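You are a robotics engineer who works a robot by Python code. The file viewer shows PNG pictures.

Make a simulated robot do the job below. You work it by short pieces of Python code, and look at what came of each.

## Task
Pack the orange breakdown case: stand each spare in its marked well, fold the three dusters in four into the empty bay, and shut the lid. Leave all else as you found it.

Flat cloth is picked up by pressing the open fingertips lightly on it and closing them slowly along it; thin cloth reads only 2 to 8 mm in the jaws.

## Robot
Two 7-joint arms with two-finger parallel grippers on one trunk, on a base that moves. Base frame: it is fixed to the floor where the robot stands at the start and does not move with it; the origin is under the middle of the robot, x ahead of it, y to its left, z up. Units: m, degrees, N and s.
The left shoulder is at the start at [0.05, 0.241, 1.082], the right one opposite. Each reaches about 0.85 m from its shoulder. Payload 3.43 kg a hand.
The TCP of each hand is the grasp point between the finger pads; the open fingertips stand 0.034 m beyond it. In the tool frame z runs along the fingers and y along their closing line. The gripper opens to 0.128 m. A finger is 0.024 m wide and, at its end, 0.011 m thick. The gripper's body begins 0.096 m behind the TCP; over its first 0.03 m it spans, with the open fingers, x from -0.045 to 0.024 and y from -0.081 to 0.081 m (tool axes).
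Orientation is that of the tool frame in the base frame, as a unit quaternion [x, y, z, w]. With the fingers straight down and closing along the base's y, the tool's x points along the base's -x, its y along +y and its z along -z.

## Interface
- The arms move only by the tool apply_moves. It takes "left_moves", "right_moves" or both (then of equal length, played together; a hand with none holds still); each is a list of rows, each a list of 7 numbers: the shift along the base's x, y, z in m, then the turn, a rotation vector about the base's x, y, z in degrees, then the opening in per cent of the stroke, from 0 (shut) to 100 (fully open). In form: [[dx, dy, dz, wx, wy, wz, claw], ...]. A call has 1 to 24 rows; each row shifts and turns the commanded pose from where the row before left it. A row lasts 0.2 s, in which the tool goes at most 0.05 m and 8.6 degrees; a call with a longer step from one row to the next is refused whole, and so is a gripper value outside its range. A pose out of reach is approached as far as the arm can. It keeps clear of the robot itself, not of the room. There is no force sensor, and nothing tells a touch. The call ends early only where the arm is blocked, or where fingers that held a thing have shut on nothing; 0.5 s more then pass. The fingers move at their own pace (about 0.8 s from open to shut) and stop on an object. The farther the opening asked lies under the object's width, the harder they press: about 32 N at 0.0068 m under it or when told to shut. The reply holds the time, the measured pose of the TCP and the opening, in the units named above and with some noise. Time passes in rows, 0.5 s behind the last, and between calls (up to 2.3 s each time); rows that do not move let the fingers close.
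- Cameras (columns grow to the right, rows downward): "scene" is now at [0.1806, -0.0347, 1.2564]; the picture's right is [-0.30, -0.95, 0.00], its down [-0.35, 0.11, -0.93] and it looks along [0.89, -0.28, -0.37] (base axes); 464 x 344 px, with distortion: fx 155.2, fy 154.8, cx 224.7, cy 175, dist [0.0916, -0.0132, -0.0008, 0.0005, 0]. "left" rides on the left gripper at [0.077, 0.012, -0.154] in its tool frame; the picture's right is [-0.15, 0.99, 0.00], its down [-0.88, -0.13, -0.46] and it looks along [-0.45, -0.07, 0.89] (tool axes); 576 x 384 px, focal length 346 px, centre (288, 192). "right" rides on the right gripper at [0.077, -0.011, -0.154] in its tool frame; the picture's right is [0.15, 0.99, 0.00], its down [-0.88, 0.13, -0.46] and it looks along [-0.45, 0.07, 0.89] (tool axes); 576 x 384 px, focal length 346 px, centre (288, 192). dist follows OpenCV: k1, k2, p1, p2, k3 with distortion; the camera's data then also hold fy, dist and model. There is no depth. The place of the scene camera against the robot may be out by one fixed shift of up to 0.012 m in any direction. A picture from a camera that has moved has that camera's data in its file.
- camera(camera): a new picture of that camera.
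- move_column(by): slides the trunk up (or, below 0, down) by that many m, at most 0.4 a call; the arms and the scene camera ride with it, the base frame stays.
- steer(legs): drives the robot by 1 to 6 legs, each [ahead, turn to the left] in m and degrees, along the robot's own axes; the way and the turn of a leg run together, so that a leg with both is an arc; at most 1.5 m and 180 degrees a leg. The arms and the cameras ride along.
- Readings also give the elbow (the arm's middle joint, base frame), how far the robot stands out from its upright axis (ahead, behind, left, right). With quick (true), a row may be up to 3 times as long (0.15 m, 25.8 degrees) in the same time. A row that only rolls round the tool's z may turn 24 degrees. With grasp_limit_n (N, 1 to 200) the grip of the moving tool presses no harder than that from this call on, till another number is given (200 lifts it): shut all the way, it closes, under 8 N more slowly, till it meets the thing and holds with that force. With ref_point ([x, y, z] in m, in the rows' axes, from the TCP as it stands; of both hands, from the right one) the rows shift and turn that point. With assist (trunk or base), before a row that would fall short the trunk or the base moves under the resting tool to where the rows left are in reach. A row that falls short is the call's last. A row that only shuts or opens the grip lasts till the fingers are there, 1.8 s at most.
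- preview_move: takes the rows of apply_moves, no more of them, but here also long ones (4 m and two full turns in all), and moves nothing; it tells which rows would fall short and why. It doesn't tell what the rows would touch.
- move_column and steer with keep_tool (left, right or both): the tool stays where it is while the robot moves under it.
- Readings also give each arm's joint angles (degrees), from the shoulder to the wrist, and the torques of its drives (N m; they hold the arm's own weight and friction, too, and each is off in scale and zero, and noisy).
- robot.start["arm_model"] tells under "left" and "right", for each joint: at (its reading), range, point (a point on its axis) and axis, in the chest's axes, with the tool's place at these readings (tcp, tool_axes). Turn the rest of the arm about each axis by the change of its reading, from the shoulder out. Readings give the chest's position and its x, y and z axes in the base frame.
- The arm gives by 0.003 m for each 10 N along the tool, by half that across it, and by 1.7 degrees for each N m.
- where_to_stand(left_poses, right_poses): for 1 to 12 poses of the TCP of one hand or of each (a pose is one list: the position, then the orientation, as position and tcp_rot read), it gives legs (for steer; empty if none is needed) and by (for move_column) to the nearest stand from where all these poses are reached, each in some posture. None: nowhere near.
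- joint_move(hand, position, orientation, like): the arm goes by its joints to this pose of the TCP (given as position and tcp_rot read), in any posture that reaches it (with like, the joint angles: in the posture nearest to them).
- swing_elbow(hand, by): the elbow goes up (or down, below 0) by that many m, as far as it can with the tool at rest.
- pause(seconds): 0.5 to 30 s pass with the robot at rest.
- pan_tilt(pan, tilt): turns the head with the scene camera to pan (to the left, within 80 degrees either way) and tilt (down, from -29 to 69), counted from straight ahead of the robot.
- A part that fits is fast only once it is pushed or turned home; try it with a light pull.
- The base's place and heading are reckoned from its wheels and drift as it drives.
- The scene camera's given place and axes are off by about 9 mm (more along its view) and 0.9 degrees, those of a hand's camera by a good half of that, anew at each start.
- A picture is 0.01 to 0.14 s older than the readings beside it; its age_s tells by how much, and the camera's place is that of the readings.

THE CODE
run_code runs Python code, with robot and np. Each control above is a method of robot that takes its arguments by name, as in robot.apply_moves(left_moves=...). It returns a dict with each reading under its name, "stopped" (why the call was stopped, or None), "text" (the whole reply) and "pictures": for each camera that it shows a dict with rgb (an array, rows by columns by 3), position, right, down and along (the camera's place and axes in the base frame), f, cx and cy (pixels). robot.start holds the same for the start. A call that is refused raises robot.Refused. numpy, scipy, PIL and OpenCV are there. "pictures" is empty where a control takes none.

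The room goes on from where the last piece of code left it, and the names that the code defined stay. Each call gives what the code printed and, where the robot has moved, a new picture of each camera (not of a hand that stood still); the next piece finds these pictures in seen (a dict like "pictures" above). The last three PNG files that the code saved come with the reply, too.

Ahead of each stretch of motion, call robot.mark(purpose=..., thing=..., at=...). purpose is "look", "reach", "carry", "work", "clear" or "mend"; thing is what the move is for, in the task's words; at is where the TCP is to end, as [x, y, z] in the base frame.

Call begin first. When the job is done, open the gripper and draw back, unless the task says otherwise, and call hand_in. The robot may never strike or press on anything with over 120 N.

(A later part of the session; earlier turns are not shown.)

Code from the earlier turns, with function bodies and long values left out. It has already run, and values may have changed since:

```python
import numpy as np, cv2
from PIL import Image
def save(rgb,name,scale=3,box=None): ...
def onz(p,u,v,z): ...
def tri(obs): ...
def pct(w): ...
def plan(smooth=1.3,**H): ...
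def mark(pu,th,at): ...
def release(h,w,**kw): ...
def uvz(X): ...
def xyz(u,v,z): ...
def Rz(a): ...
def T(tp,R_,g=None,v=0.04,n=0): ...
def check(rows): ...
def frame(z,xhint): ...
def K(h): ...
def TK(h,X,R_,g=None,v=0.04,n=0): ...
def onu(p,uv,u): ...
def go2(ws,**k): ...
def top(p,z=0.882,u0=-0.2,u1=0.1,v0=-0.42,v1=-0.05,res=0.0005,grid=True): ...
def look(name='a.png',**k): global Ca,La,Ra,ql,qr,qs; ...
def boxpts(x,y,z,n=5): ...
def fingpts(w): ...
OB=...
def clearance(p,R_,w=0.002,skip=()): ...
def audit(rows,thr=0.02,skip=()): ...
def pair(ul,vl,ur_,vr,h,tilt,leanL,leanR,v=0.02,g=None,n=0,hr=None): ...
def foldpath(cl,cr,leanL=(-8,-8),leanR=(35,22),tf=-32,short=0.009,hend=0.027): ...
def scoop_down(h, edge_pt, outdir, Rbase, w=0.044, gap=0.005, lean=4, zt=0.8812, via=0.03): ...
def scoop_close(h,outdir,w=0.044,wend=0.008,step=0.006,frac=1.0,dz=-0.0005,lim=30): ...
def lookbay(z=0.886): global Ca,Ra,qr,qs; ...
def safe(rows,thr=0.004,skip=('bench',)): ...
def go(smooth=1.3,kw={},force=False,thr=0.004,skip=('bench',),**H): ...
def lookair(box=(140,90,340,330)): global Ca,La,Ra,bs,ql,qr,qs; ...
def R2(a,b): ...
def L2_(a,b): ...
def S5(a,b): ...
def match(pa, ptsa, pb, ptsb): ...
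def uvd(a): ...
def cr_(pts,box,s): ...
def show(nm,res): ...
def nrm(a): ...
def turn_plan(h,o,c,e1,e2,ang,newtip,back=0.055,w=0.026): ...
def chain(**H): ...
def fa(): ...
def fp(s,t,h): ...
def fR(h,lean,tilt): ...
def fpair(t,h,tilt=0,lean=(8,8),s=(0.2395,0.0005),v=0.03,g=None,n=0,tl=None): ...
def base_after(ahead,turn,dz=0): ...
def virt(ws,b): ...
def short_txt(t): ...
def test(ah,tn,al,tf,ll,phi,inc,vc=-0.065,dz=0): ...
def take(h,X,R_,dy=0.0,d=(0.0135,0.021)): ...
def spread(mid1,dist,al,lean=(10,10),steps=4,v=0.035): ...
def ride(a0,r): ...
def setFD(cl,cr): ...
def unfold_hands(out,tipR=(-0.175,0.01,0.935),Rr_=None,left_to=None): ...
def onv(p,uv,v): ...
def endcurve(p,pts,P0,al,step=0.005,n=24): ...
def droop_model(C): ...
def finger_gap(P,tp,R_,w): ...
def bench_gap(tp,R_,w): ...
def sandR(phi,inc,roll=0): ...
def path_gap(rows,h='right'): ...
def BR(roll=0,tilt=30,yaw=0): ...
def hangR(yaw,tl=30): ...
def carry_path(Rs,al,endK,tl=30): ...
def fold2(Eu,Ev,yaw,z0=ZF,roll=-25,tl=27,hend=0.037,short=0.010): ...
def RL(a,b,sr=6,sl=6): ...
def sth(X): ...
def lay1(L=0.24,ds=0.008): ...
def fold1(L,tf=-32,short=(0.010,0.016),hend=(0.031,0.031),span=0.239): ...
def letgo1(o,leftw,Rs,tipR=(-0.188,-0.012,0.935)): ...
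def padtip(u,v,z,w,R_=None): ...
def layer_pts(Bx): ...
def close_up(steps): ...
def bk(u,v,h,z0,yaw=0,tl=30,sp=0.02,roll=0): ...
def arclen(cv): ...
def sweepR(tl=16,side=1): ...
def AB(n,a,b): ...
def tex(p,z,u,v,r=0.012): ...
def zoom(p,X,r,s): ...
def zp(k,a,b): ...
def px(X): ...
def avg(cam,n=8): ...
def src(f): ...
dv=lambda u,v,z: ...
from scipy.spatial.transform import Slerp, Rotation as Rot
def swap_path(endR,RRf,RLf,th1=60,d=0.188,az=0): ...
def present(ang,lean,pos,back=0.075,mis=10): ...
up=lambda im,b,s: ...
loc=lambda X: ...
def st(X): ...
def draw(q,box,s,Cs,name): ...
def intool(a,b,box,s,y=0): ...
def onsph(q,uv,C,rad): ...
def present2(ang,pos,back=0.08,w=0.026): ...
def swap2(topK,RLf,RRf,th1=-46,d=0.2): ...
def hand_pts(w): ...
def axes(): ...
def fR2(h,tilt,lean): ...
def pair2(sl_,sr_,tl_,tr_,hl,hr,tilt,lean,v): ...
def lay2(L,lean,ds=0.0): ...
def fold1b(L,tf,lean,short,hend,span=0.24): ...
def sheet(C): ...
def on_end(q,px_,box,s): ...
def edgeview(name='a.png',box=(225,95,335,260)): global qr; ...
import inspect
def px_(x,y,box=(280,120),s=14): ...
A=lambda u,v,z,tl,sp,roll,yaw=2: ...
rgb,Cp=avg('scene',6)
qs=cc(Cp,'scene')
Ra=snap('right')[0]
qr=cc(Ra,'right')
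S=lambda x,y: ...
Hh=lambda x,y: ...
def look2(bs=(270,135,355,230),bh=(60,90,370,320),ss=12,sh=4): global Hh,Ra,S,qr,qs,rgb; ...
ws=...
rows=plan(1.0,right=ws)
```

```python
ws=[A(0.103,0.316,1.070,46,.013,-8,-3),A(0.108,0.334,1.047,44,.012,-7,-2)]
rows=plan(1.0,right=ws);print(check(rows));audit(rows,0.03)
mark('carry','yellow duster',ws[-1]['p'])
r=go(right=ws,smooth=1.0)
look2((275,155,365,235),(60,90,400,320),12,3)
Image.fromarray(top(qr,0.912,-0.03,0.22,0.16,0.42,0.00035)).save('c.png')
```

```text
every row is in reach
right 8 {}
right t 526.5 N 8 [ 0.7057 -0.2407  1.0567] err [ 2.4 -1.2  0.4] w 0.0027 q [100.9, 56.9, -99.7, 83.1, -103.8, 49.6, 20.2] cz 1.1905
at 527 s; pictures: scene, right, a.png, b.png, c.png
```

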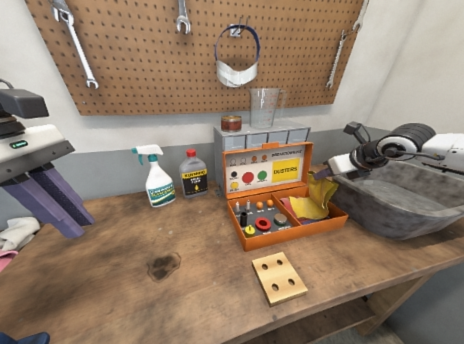

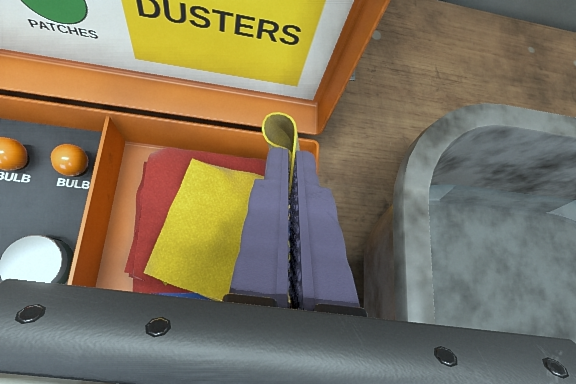

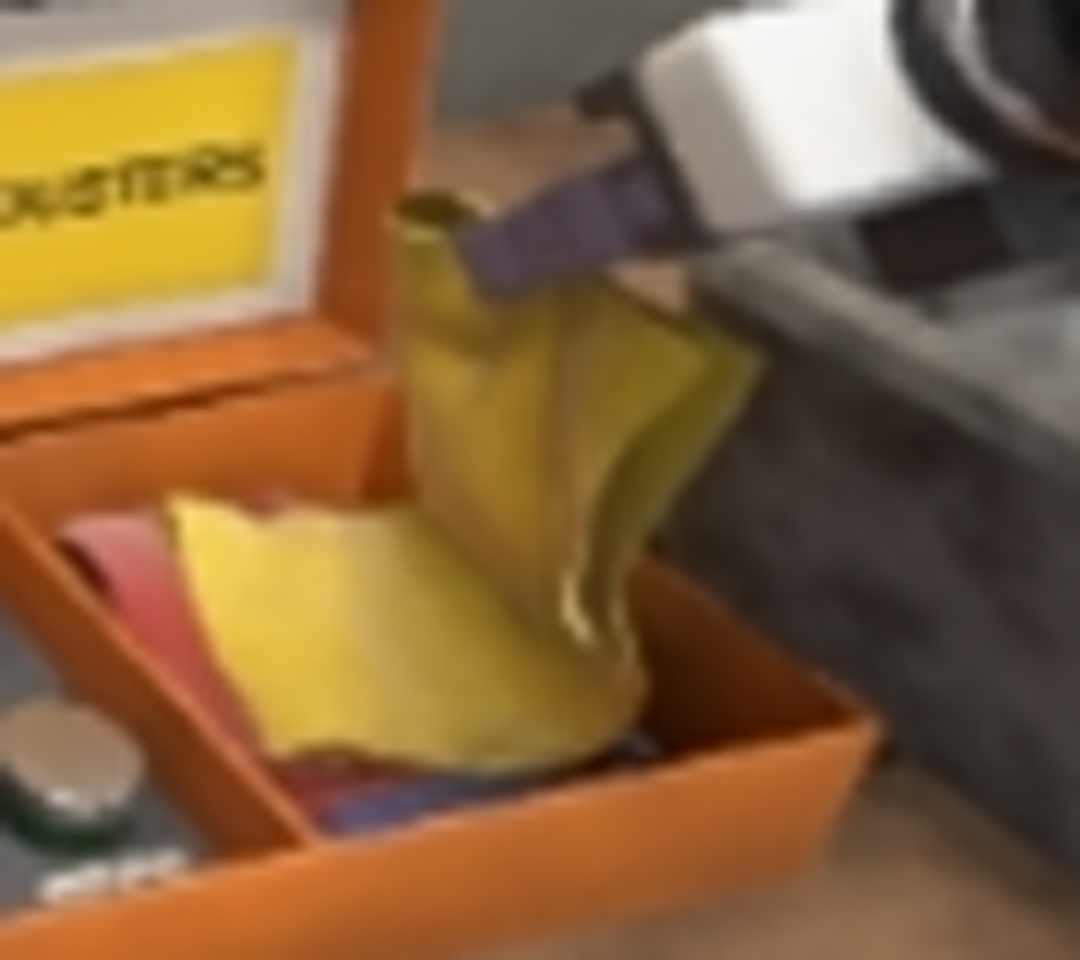

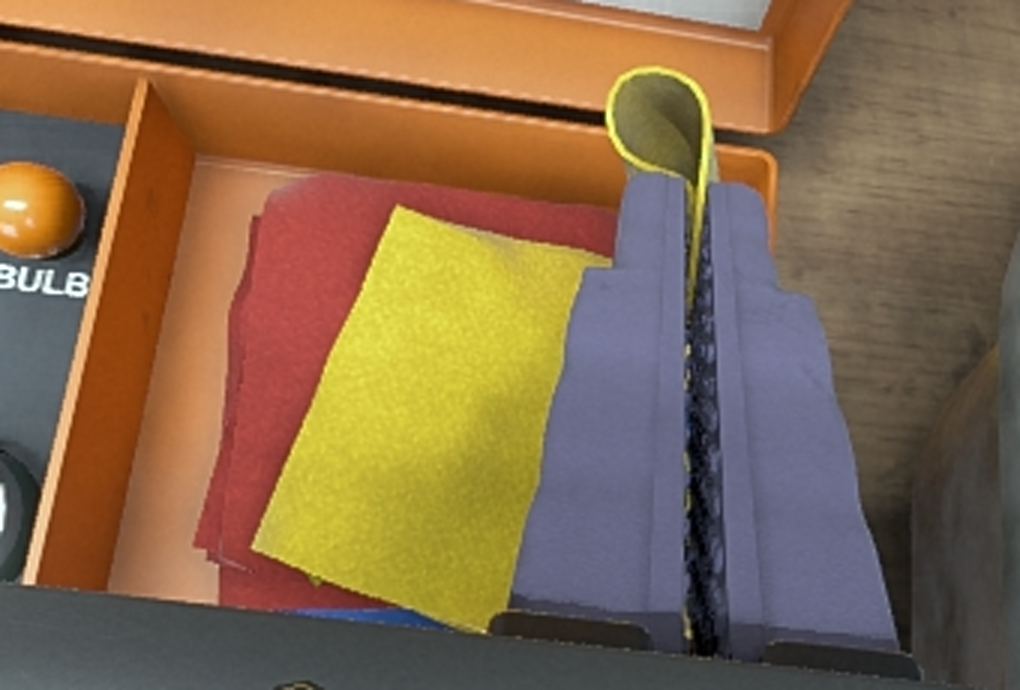

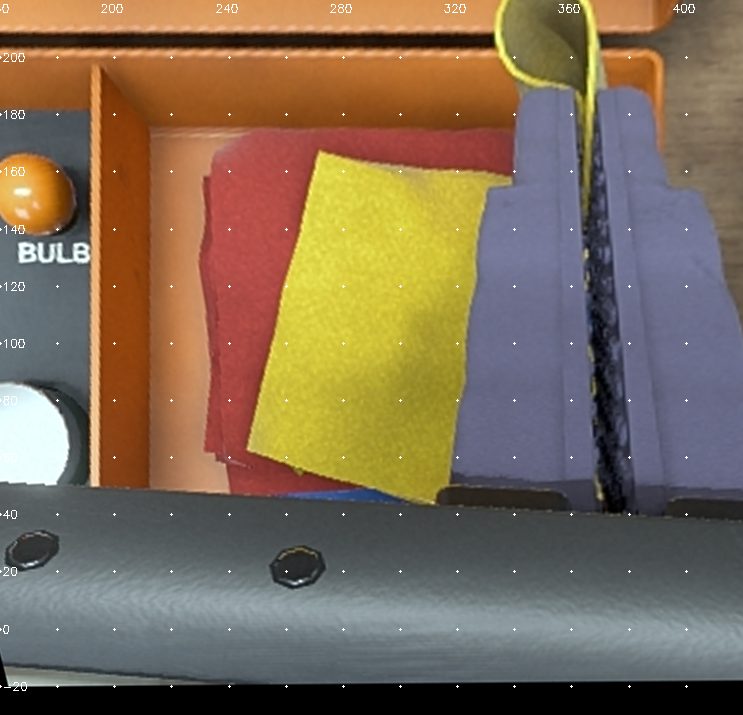

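```python
ws=[A(0.109,0.327,1.024,43,.014,-13,-5),A(0.111,0.306,0.995,42,.016,-20,-9),A(0.112,0.289,0.967,41,.015,-26,-11),A(0.113,0.280,0.947,40,.011,-29,-11)]
rows=plan(1.0,right=ws);print(check(rows));audit(rows,0.04)
mark('work','yellow duster',ws[-1]['p'])
r=go(right=ws,smooth=1.0)
look2((275,175,365,245),(120,60,520,320),12,3)
```

```text
every row is in reach
right 10 {'front': (0.0266, 9), 'div': (0.0295, 9), 'spares2': (0.02, 9)}
right t 528.9 N 10 [ 0.7174 -0.1828  0.9564] err [ 1.6 -1.7  0.5] w 0.0027 q [94.0, 39.2, -110.0, 86.9, -136.5, 66.7, 53.6] cz 1.1918
at 529 s; pictures: scene, right, a.png, b.png
```

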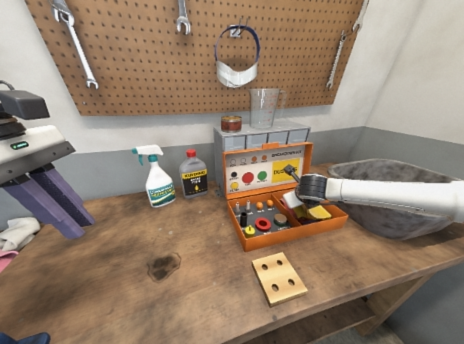

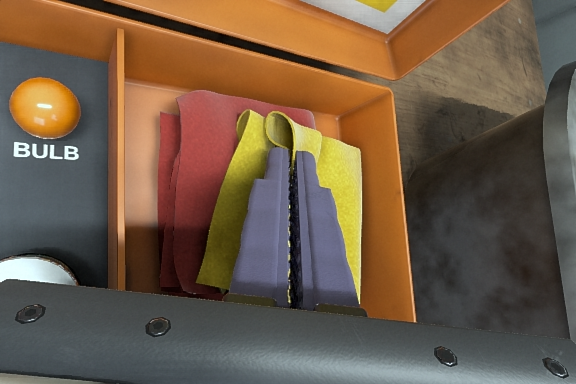

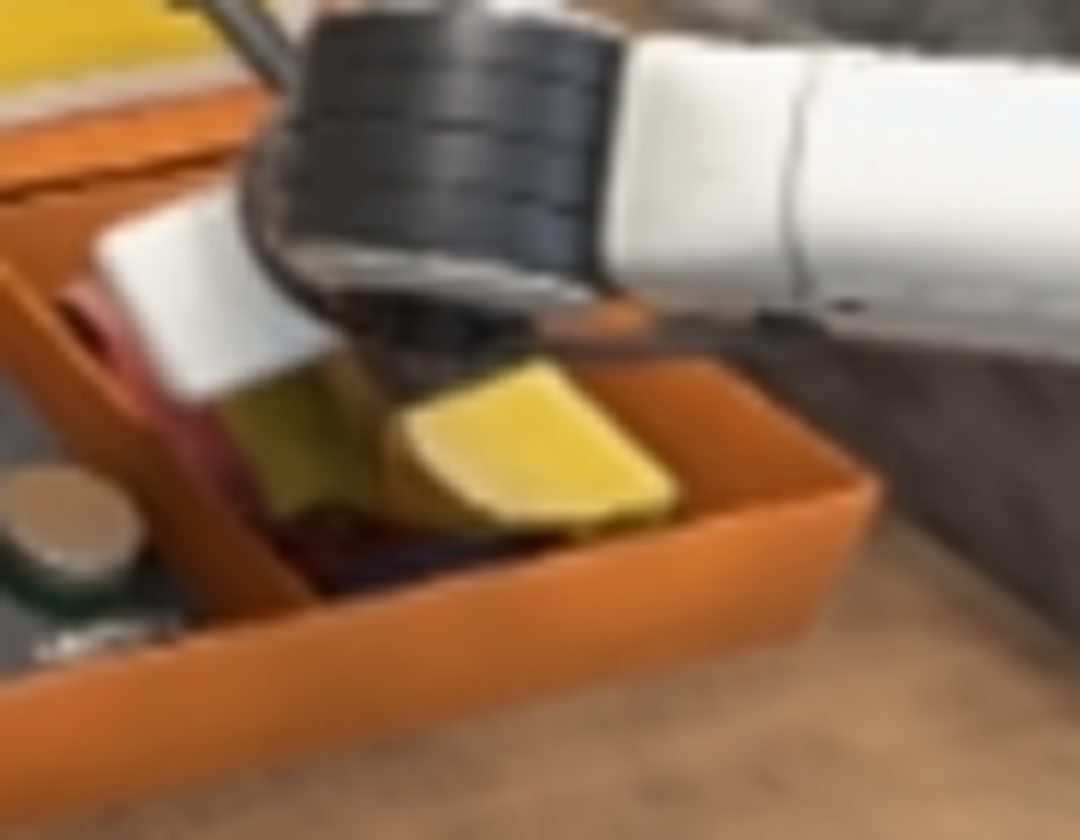

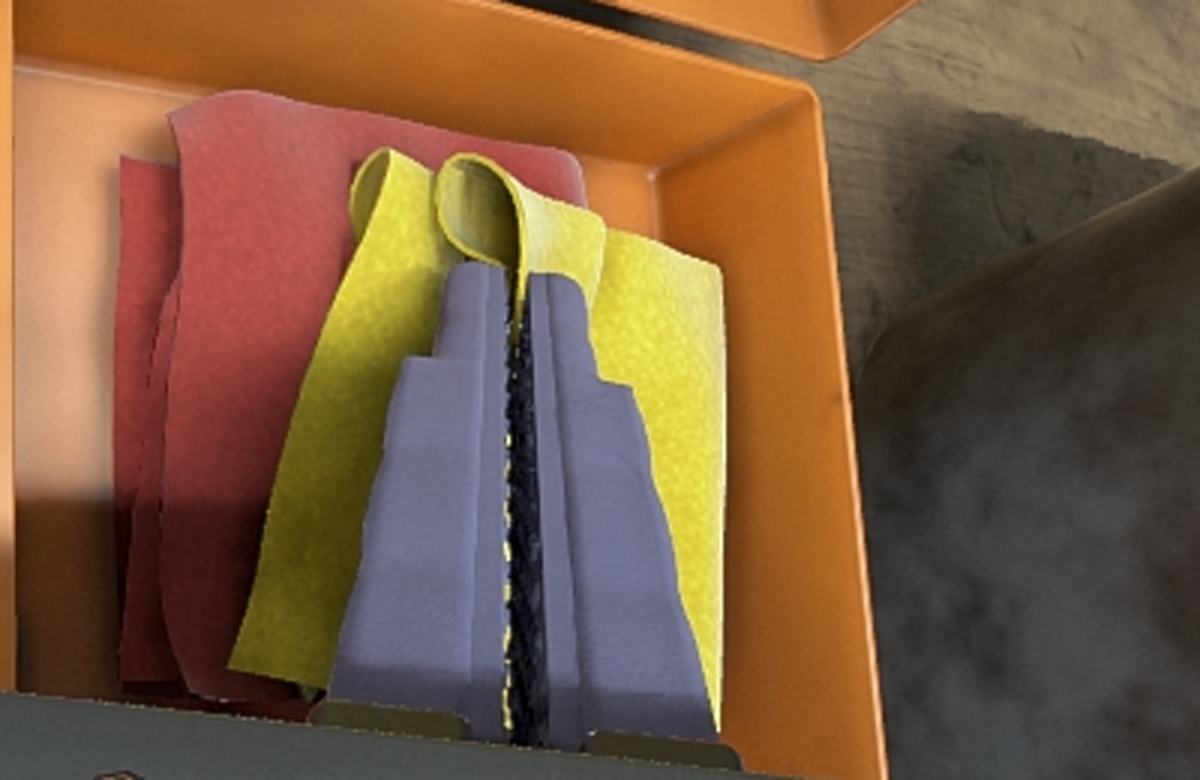

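```python
save(rgb,'a.png',24,(290,198,338,228))
for n,p in dict(c1=(275,515),fold=(680,505),t1=(600,522),t2=(500,522),t3=(440,485),top=(400,420)).items(): print(n,[np.round(uvz(onu(qs,S(*p),u)),3) for u in (0.03,0.04,0.05,0.06)])
for n,p in dict(foldfar=(720,268),foldmid=(725,500),foldnear=(720,730),wr=(603,222),lowspine=(385,150),c1=(228,668)).items(): print(n,[np.round(uvz(onz(qr,*Hh(*p),z)),3) for z in (0.905,0.915,0.925,0.935)])
```

```text
c1 [array([0.03 , 0.207, 0.944]), array([0.04 , 0.218, 0.931]), array([0.05 , 0.229, 0.919]), array([0.06 , 0.24 , 0.906])]
fold [array([0.03 , 0.357, 0.91 ]), array([0.04 , 0.373, 0.896]), array([0.05 , 0.388, 0.882]), array([0.06 , 0.404, 0.868])]
t1 [array([0.03 , 0.328, 0.91 ]), array([0.04 , 0.343, 0.896]), array([0.05 , 0.358, 0.882]), array([0.06 , 0.372, 0.869])]
t2 [array([0.03, 0.29, 0.92]), array([0.04 , 0.303, 0.906]), array([0.05 , 0.317, 0.893]), array([0.06, 0.33, 0.88])]
t3 [array([0.03 , 0.262, 0.941]), array([0.04 , 0.275, 0.929]), array([0.05 , 0.288, 0.916]), array([0.06 , 0.301, 0.903])]
top [array([0.03 , 0.24 , 0.972]), array([0.04 , 0.252, 0.96 ]), array([0.05 , 0.265, 0.948]), array([0.06 , 0.277, 0.937])]
foldfar [array([0.151, 0.383, 0.905]), array([0.148, 0.373, 0.915]), array([0.145, 0.363, 0.925]), array([0.142, 0.352, 0.935])]
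foldmid [array([0.089, 0.377, 0.905]), array([0.089, 0.367, 0.915]), array([0.089, 0.357, 0.925]), array([0.089, 0.347, 0.935])]
foldnear [array([0.032, 0.369, 0.905]), array([0.035, 0.359, 0.915]), array([0.038, 0.35 , 0.925]), array([0.04 , 0.34 , 0.935])]
wr [array([0.16 , 0.344, 0.905]), array([0.156, 0.335, 0.915]), array([0.153, 0.327, 0.925]), array([0.149, 0.319, 0.935])]
lowspine [array([0.17 , 0.283, 0.905]), array([0.166, 0.278, 0.915]), array([0.162, 0.273, 0.925]), array([0.157, 0.268, 0.935])]
c1 [array([0.063, 0.245, 0.905]), array([0.064, 0.241, 0.915]), array([0.066, 0.238, 0.925]), array([0.067, 0.235, 0.935])]
at 529 s; pictures: a.png
```

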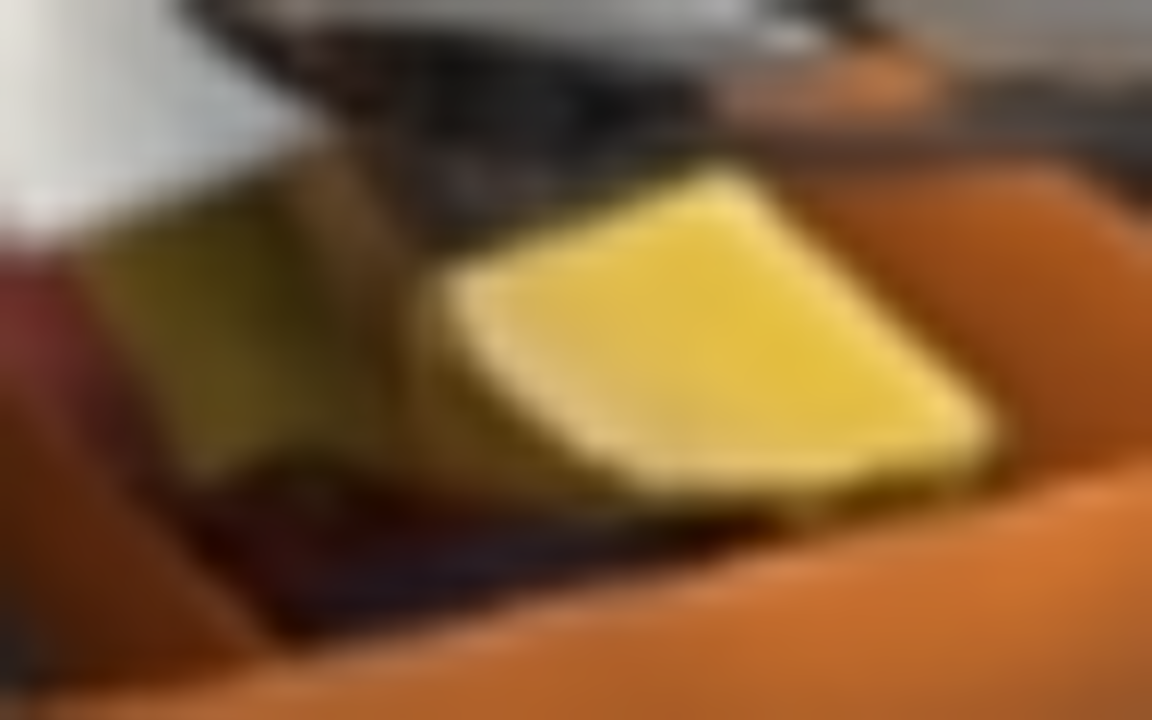

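```python
w0=A(0.1145,0.272,0.945,40,.008,-32,-11)
rows=plan(1.0,right=[w0]);audit(rows,0.03)
mark('work','yellow duster',w0['p'])
go(right=[w0],smooth=1.0)
mark('clear','yellow duster',TK('right',xyz(0.04,0.20,1.08),BR(-8,30,-3))['p'])
release('right',0.014)
ws=[TK('right',xyz(0.118,0.247,0.972),BR(-32,40,-11),None,0.010),TK('right',xyz(0.10,0.225,1.01),BR(-24,37,-8),None,0.022),TK('right',xyz(0.075,0.215,1.07),BR(-10,30,-3),None,0.025)]
rows=plan(1.0,right=ws);print(check(rows));audit(rows,0.03)
go(right=ws,smooth=1.0)
look2((275,175,365,245),(160,60,560,320),12,3)
Image.fromarray(top(qr,0.915,-0.03,0.22,0.16,0.42,0.00035)).save('c.png')
```

```text
right 3 {'front': (0.023, 2), 'div': (0.0287, 1), 'spares2': (0.0128, 2)}
right t 530.0 N 3 [ 0.7207 -0.1744  0.9537] err [ 2.5 -1.6  0. ] w 0.0027 q [93.7, 36.5, -110.8, 86.2, -137.7, 69.3, 54.0] cz 1.1918
every row is in reach
right 10 {'front': (0.0257, 0), 'div': (0.0216, 1), 'spares2': (0.0161, 0)}
right t 533.1 N 10 [ 0.6869 -0.1194  1.0829] err [ 2.1 -2.2  1.1] w 0.0137 q [105.9, 44.8, -95.8, 90.5, -103.3, 76.0, 36.2] cz 1.1914
at 533 s; pictures: scene, right, a.png, b.png, c.png
```

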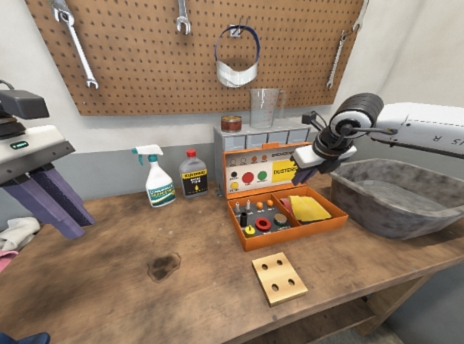

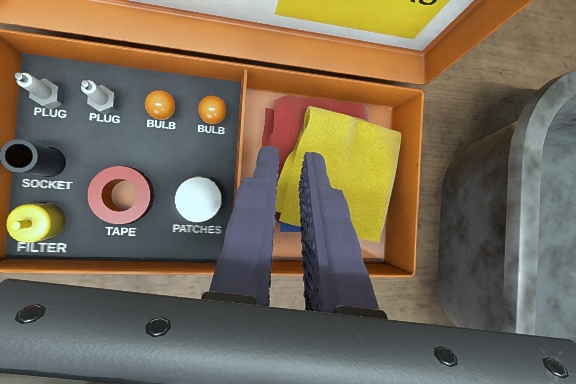

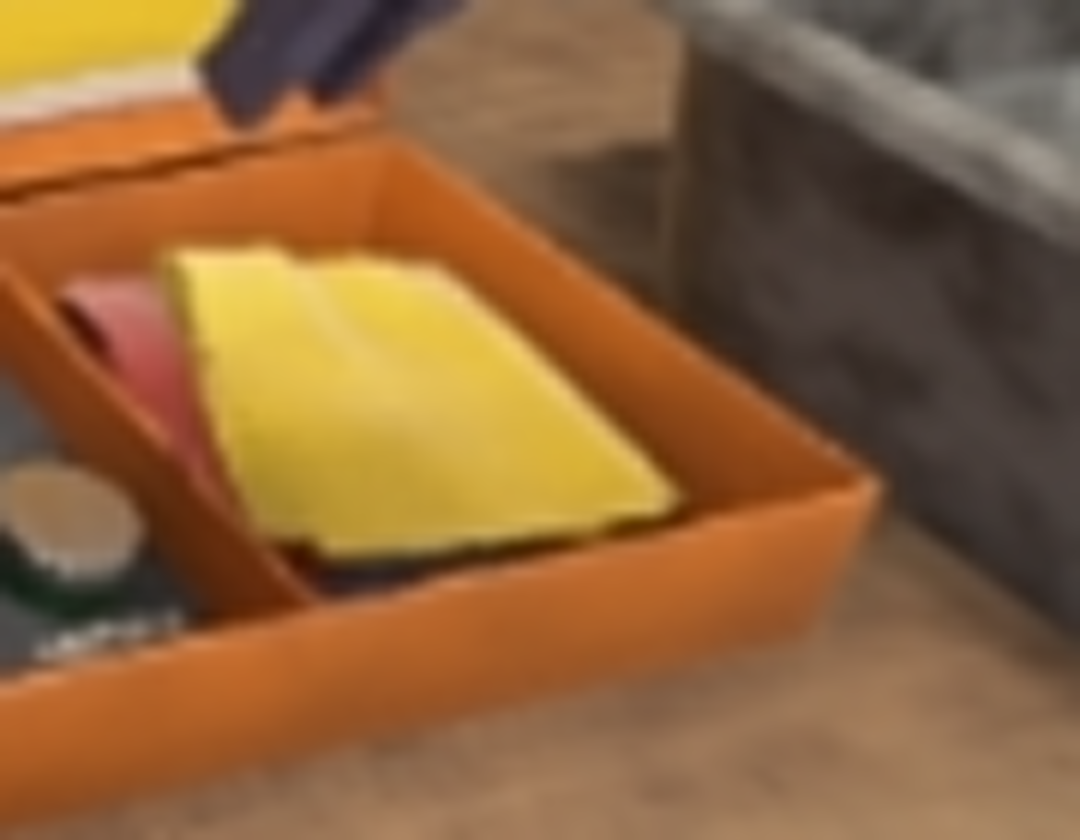

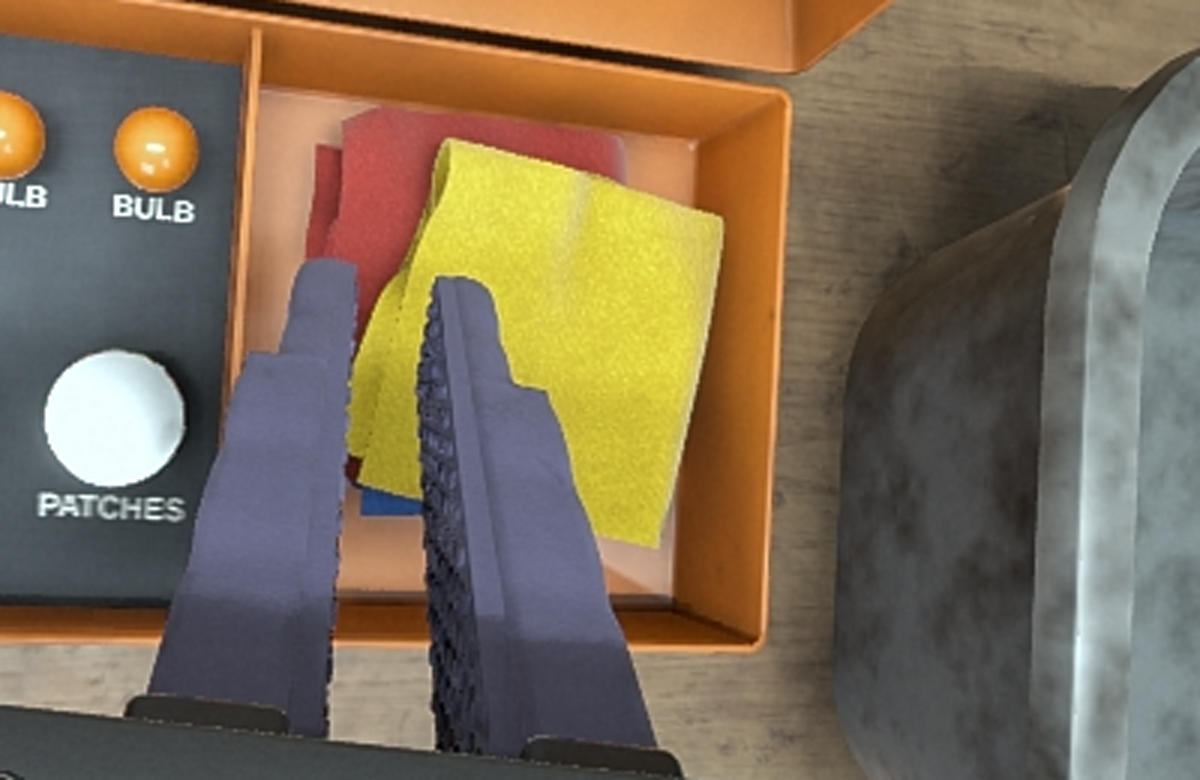

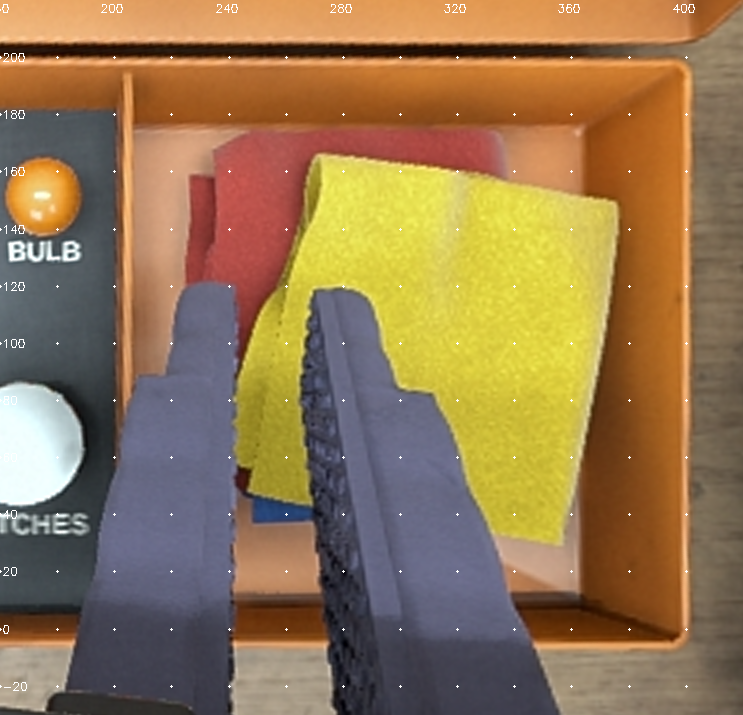

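```python
for n,a,b in (('spineTL',(170,252),(447,140)),('foldfar',(440,265),(722,216)),('foldnear',(682,500),(657,547)),('nearL',(330,557),(358,485))):
    X,res=tri([(qs,*S(*a)),(qr,*Hh(*b))]);print(n,uvz(X),np.round(res,4))
def LR(lam,sgn=1,yaw=0): return BR(0,lam,yaw)*Rot.from_euler('z',90*sgn,degrees=True)
HG=np.array([0.188,0.941]);VL=0.188
def lidpt(phi,r,n):
    p=np.radians(phi);return HG+r*np.array([-np.cos(p),np.sin(p)])+n*np.array([np.sin(p),np.cos(p)])
def ab(lam):
    l=np.radians(lam);return np.array([np.sin(l),-np.cos(l)]),np.array([np.cos(l),np.sin(l)])
wF=0.055
a_,b_=ab(43);Pin=lidpt(103,0.188,0.039)-b_*wF/2;Ppre=Pin-a_*0.075
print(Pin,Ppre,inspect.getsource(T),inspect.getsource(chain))
print([ (j['at'],j['range']) for j in robot.start['arm_model']['right']['joints']] if 'joints' in robot.start['arm_model']['right'] else robot.start['arm_model']['right'])
```

```text
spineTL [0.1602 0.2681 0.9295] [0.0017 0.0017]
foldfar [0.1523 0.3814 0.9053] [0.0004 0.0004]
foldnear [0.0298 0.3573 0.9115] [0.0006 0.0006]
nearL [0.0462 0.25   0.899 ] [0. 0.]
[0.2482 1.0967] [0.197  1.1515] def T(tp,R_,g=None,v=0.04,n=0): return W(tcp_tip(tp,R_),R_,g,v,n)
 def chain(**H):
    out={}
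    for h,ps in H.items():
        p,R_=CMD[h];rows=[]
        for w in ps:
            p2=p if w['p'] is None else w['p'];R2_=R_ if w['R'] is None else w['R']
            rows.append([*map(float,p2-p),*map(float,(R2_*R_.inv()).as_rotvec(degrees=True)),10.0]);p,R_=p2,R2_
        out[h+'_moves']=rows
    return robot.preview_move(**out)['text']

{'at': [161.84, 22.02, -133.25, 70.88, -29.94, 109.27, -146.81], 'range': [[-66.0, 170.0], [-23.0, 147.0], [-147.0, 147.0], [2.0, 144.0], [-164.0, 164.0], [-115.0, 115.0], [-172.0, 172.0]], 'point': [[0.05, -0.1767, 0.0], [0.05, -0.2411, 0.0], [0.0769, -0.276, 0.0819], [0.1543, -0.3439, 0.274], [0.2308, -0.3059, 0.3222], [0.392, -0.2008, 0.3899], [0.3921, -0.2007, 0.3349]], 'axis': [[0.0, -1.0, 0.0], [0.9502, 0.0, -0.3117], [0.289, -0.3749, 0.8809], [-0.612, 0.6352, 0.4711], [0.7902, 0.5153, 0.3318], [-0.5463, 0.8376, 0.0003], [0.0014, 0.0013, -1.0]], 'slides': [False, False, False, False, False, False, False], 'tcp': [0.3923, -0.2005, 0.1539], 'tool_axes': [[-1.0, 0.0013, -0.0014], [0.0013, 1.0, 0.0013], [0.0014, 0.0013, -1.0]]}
at 533 s; pictures: none, as the robot has not moved
```

```python
def TL(P,lam,sgn,g=None,v=0.03): return T(xyz(P[0],VL,P[1]),LR(lam,sgn),g,v)
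for sgn in (1,-1):
    ws=[TL((0.15,1.17),43,sgn),TL(Pin,43,sgn)]+[TL(lidpt(ph,0.172,0.012),lam,sgn) for ph,lam in ((80,44),(60,45),(40,46),(20,48),(0,50),(-8,50))]
    print(sgn,chain(right=ws)[:900])
```

```text
1 every row is in reach
-1 every row is in reach
at 533 s; pictures: scene
```

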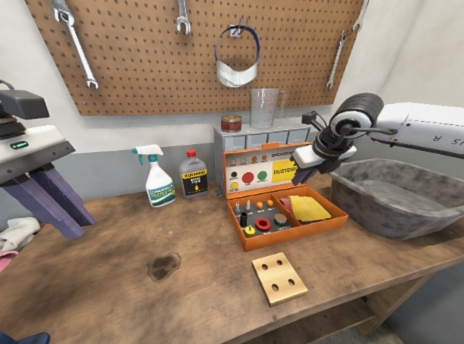

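```python
ws=[TL((0.165,1.178),43,1,pct(wF),0.03)]
rows=plan(1.3,right=ws);print(check(rows));audit(rows,0.05)
mark('reach','lid',TL(Pin,43,1)['p'])
go(right=ws,smooth=1.3)
look2((215,120,325,230),(0,0,576,384),10,2)
```

```text
every row is in reach
right 14 {}
right t 536.3 N 14 [ 0.7642 -0.1023  1.2032] err [ 1.4 -2.1  0.3] w 0.055 q [107.3, 37.0, -83.8, 72.8, -98.8, 70.4, 116.0] cz 1.1916
at 536 s; pictures: scene, right, a.png, b.png
```

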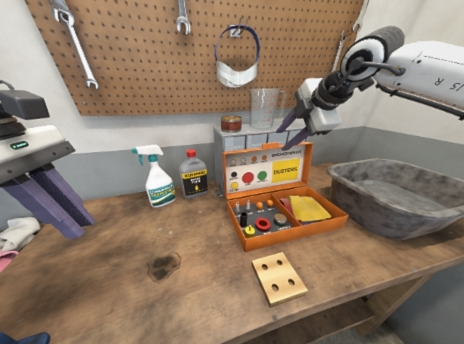

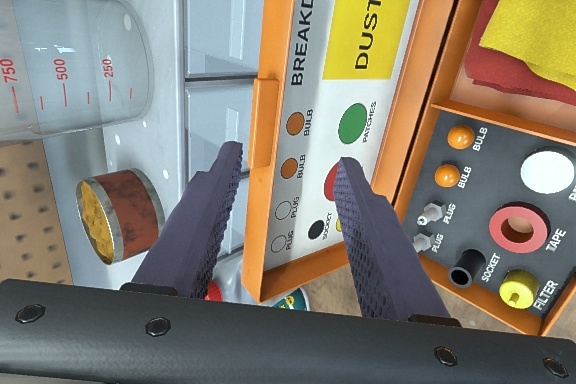

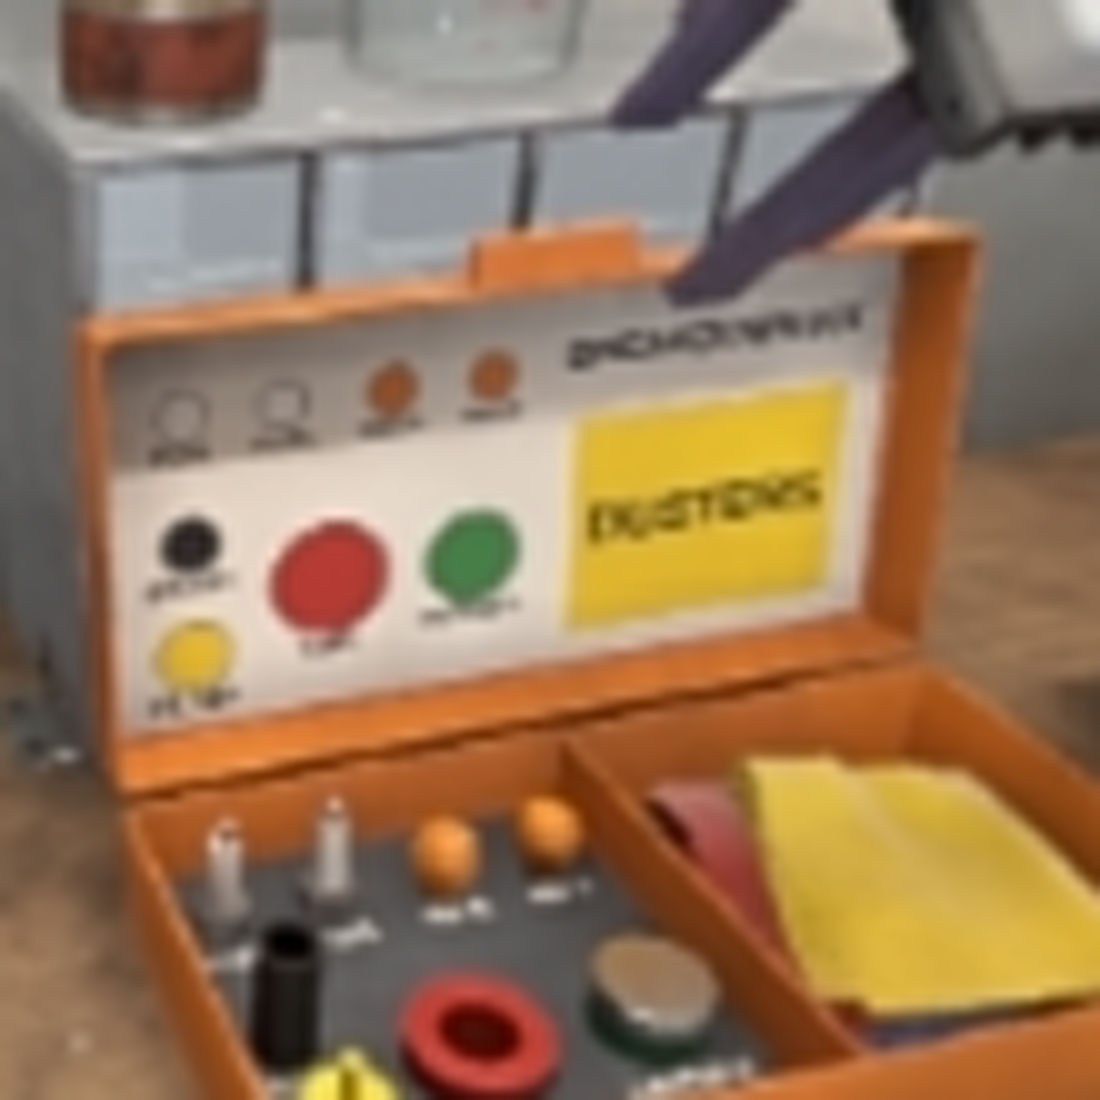

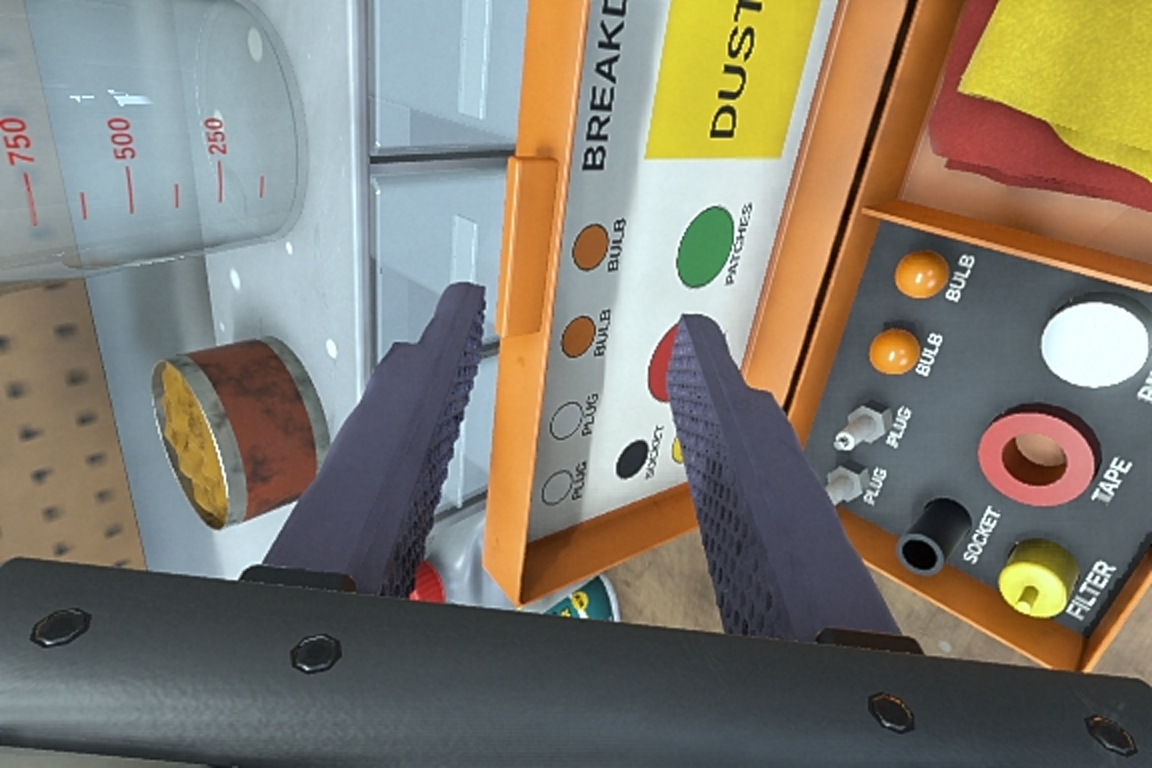

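```python
save(Ra['rgb'],'a.png',8,(225,60,305,185)); save(Ra['rgb'],'b.png',10,(230,250,290,315)); save(rgb,'c.png',30,(255,136,288,156))
```

```text
at 536 s; pictures: a.png, b.png, c.png
```

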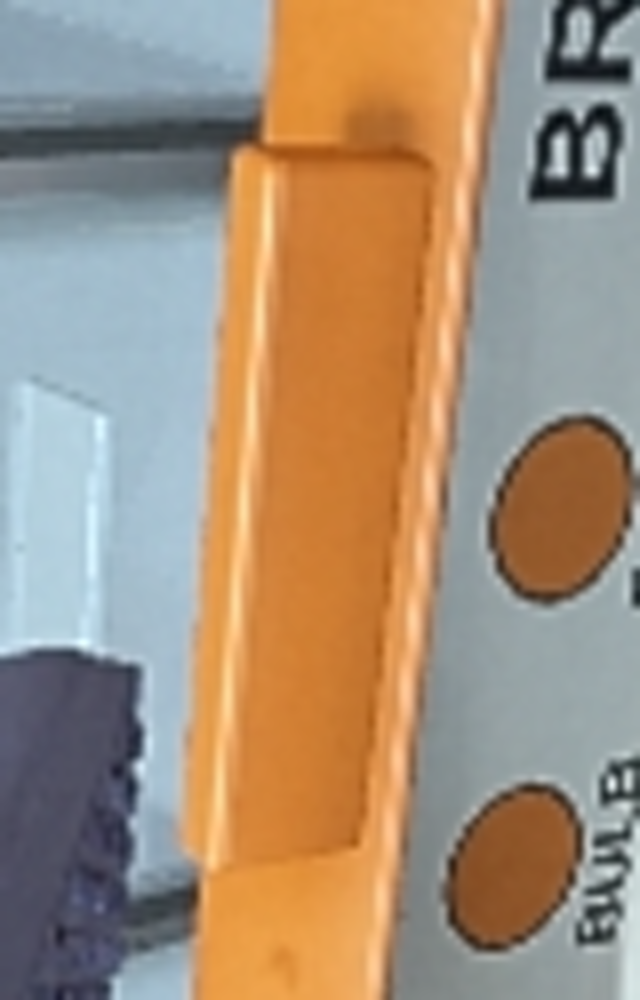

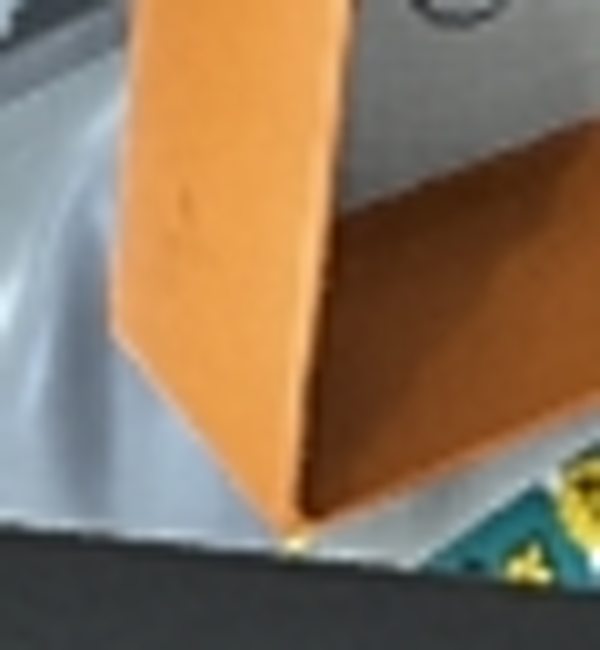

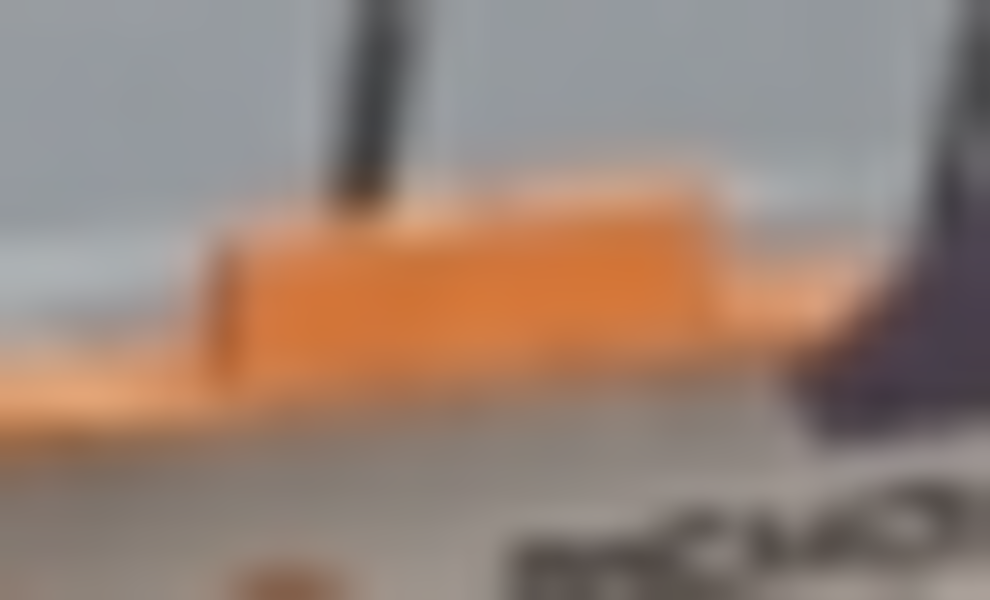

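```python
Ha=lambda x,y:px_(x,y,(225,60),8);Hb=lambda x,y:px_(x,y,(230,250),10);Sc=lambda x,y:px_(x,y,(255,136),30)
def rn(X,phi=103):
    p=np.radians(phi);d=np.array([uvz(X)[0],X[2]])-HG
    return np.round([d@[-np.cos(p),np.sin(p)],d@[np.sin(p),np.cos(p)]],4)
for n,a,b in (('tabTL',Sc(232,240),Ha(215,868)),('tabTR',Sc(715,195),Ha(275,152)),('tabBL',Sc(232,395),Ha(358,848)),('rimL',S(88,338),Hb(292,543))):
    X,res=tri([(qs,*a),(qr,*b)]);print(n,uvz(X),rn(X),np.round(res,4))
for n,b,v in (('tabTL',Ha(215,868),0.154),('tabTLback',Ha(180,845),0.154),('tabBL',Ha(358,848),0.154),('tabTR',Ha(275,152),0.224),('tabTRback',Ha(232,147),0.224),('tabBR',Ha(433,160),0.224),('rimL',Hb(292,543),0.0),('backL',Hb(112,328),0.0)):
    X=onv(qr,b,v);print(n,uvz(X),rn(X))
# cabinet front top edge
X,res=tri([(qs,*S(527,128)),(qr,*Hh(368,350))]);print('cab',uvz(X),res)
X,res=tri([(qs,*S(740,112)),(qr,*Hh(368,160))]);print('cab',uvz(X),res)
print(OB['cabinet'],OB['lid'])
```

```text
tabTL [0.2328 0.1585 1.1476] [ 0.2114 -0.0029] [0.0017 0.0017]
tabTR [0.2335 0.2282 1.1463] [ 0.2103 -0.0018] [0.0013 0.0013]
tabBL [0.2292 0.1584 1.1292] [ 0.1927 -0.0022] [0.0004 0.0004]
rimL [0.2263 0.0011 1.1281] [ 0.1909 -0.0048] [0.0026 0.0026]
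tabTL [0.2403 0.154  1.1383] [0.204  0.0065]
tabTLback [0.2467 0.154  1.1376] [0.2048 0.0129]
tabBL [0.2362 0.154  1.1213] [0.1865 0.0064]
tabTR [0.2525 0.224  1.1268] [0.1955 0.0211]
tabTRback [0.2554 0.224  1.1299] [0.1992 0.0232]
tabBR [0.2461 0.224  1.111 ] [0.1787 0.0183]
rimL [0.2264 0.     1.1246] [ 0.1875 -0.0039]
backL [ 0.2629 -0.      1.1185] [0.1898 0.033 ]
cab [0.2329 0.1683 1.1981] [0.00779417587349553, 0.007794175873495697]
cab [0.2107 0.2373 1.2063] [0.01187647704776948, 0.0118764770477692]
((0.3, 0.45), (-0.03, 0.36), 1.2) None
at 536 s; pictures: none, as the robot has not moved
```

```python
X,res=tri([(qs,*S(527,128)),(qr,*Hh(368,160))]);print('cab',uvz(X),res)
VL=0.193;wF=0.060
LIDP=np.array([(0,0),(0.19,0),(0.19,0.002),(0.209,0.002),(0.209,0.009),(0.19,0.009),(0.19,0.036),(0,0.036)])
def lidpoly(ph): return np.array([lidpt(ph,r_,n_) for r_,n_ in LIDP])
def fpoly(P,lam,w,sg):
    a,b=ab(lam);return np.array([P-a*s+b*sg*(w/2+y) for s,y in ((0,0),(0,0.011),(0.02,0.012),(0.021,0.017),(0.12,0.026),(0.12,0))])
def dens(p,st=0.001): return np.vstack([np.linspace(p[i],p[(i+1)%len(p)],max(2,int(np.linalg.norm(p[i]-p[(i+1)%len(p)])/st))) for i in range(len(p))])
def sdist(A_,B_):
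    c=(B_*1000).astype(np.float32);d=max(cv2.pointPolygonTest(c,(float(x*1000),float(y*1000)),True) for x,y in dens(A_))
    c=(A_*1000).astype(np.float32);d2=max(cv2.pointPolygonTest(c,(float(x*1000),float(y*1000)),True) for x,y in B_)
    return -max(d,d2)/1000
CASE=np.array([(0,0.88),(0.187,0.88),(0.187,0.941),(0,0.941)])
def interval(P,lam,w,psi):
    ok=[ph for ph in np.arange(psi-16,psi+16,0.5) if min(sdist(fpoly(P,lam,w,s),lidpoly(ph)) for s in (1,-1))>0]
    runs=np.split(np.array(ok),np.where(np.diff(ok)>0.6)[0]+1) if ok else []
    return [(float(r_[0]),float(r_[-1])) for r_ in runs]
PATH=[(101.7,0.166,0.022,43),(90,0.164,0.020,43),(78,0.164,0.019,44),(65,0.166,0.018,45),(50,0.168,0.018,46),(35,0.170,0.017,48),(22,0.173,0.016,50),(10,0.176,0.015,52),(0,0.177,0.014,53),(-3,0.177,0.014,53)]
im=np.full((900,1200,3),255,np.uint8);tp=lambda p:np.round(np.c_[(p[:,0]+0.1)*2800,(1.2-p[:,1])*2800]).astype(np.int32)
cv2.polylines(im,[tp(CASE)],True,(0,0,0),1)
for i,(psi,R_,n0,lam) in enumerate(PATH):
    P=lidpt(psi,R_,n0);print(psi,np.round(P,4),interval(P,lam,wF,psi),'case',round(min(sdist(fpoly(P,lam,wF,s),CASE) for s in (1,-1)),4))
    if i%2==0:
        col=[(255,0,0),(0,150,0),(0,0,255),(200,0,200),(0,150,150)][i//2]
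        for p_ in (lidpoly(psi),fpoly(P,lam,wF,1),fpoly(P,lam,wF,-1)): cv2.polylines(im,[tp(p_)],True,col,1)
Image.fromarray(im).save('a.png')
```

```text
cab [0.2999 0.2141 1.1678] [0.002907943011017069, 0.002907943011017295]
101.7 [0.2432 1.0991] [(114.2, 117.2)] case 0.1327
90 [0.208 1.105] [(89.5, 90.0), (104.5, 105.5)] case 0.136
78 [0.1725 1.1054] [(76.0, 78.5)] case 0.1359
65 [0.1342 1.0991] [(61.5, 66.5)] case 0.1291
50 [0.0938 1.0813] [(46.0, 53.0)] case 0.1108
35 [0.0585 1.0524] [(32.5, 38.5)] case 0.081
22 [0.0336 1.0206] [(20.5, 24.5)] case 0.0482
10 [0.0173 0.9863] [(-6.0, -6.0), (9.5, 11.5)] case 0.0153
0 [0.011 0.955] [(-16.0, -8.0), (0.0, 0.5)] case 0.0071
-3 [0.0105 0.9457] [(-19.0, -10.5), (-3.0, -3.0)] case 0.0075
at 536 s; pictures: a.png
```

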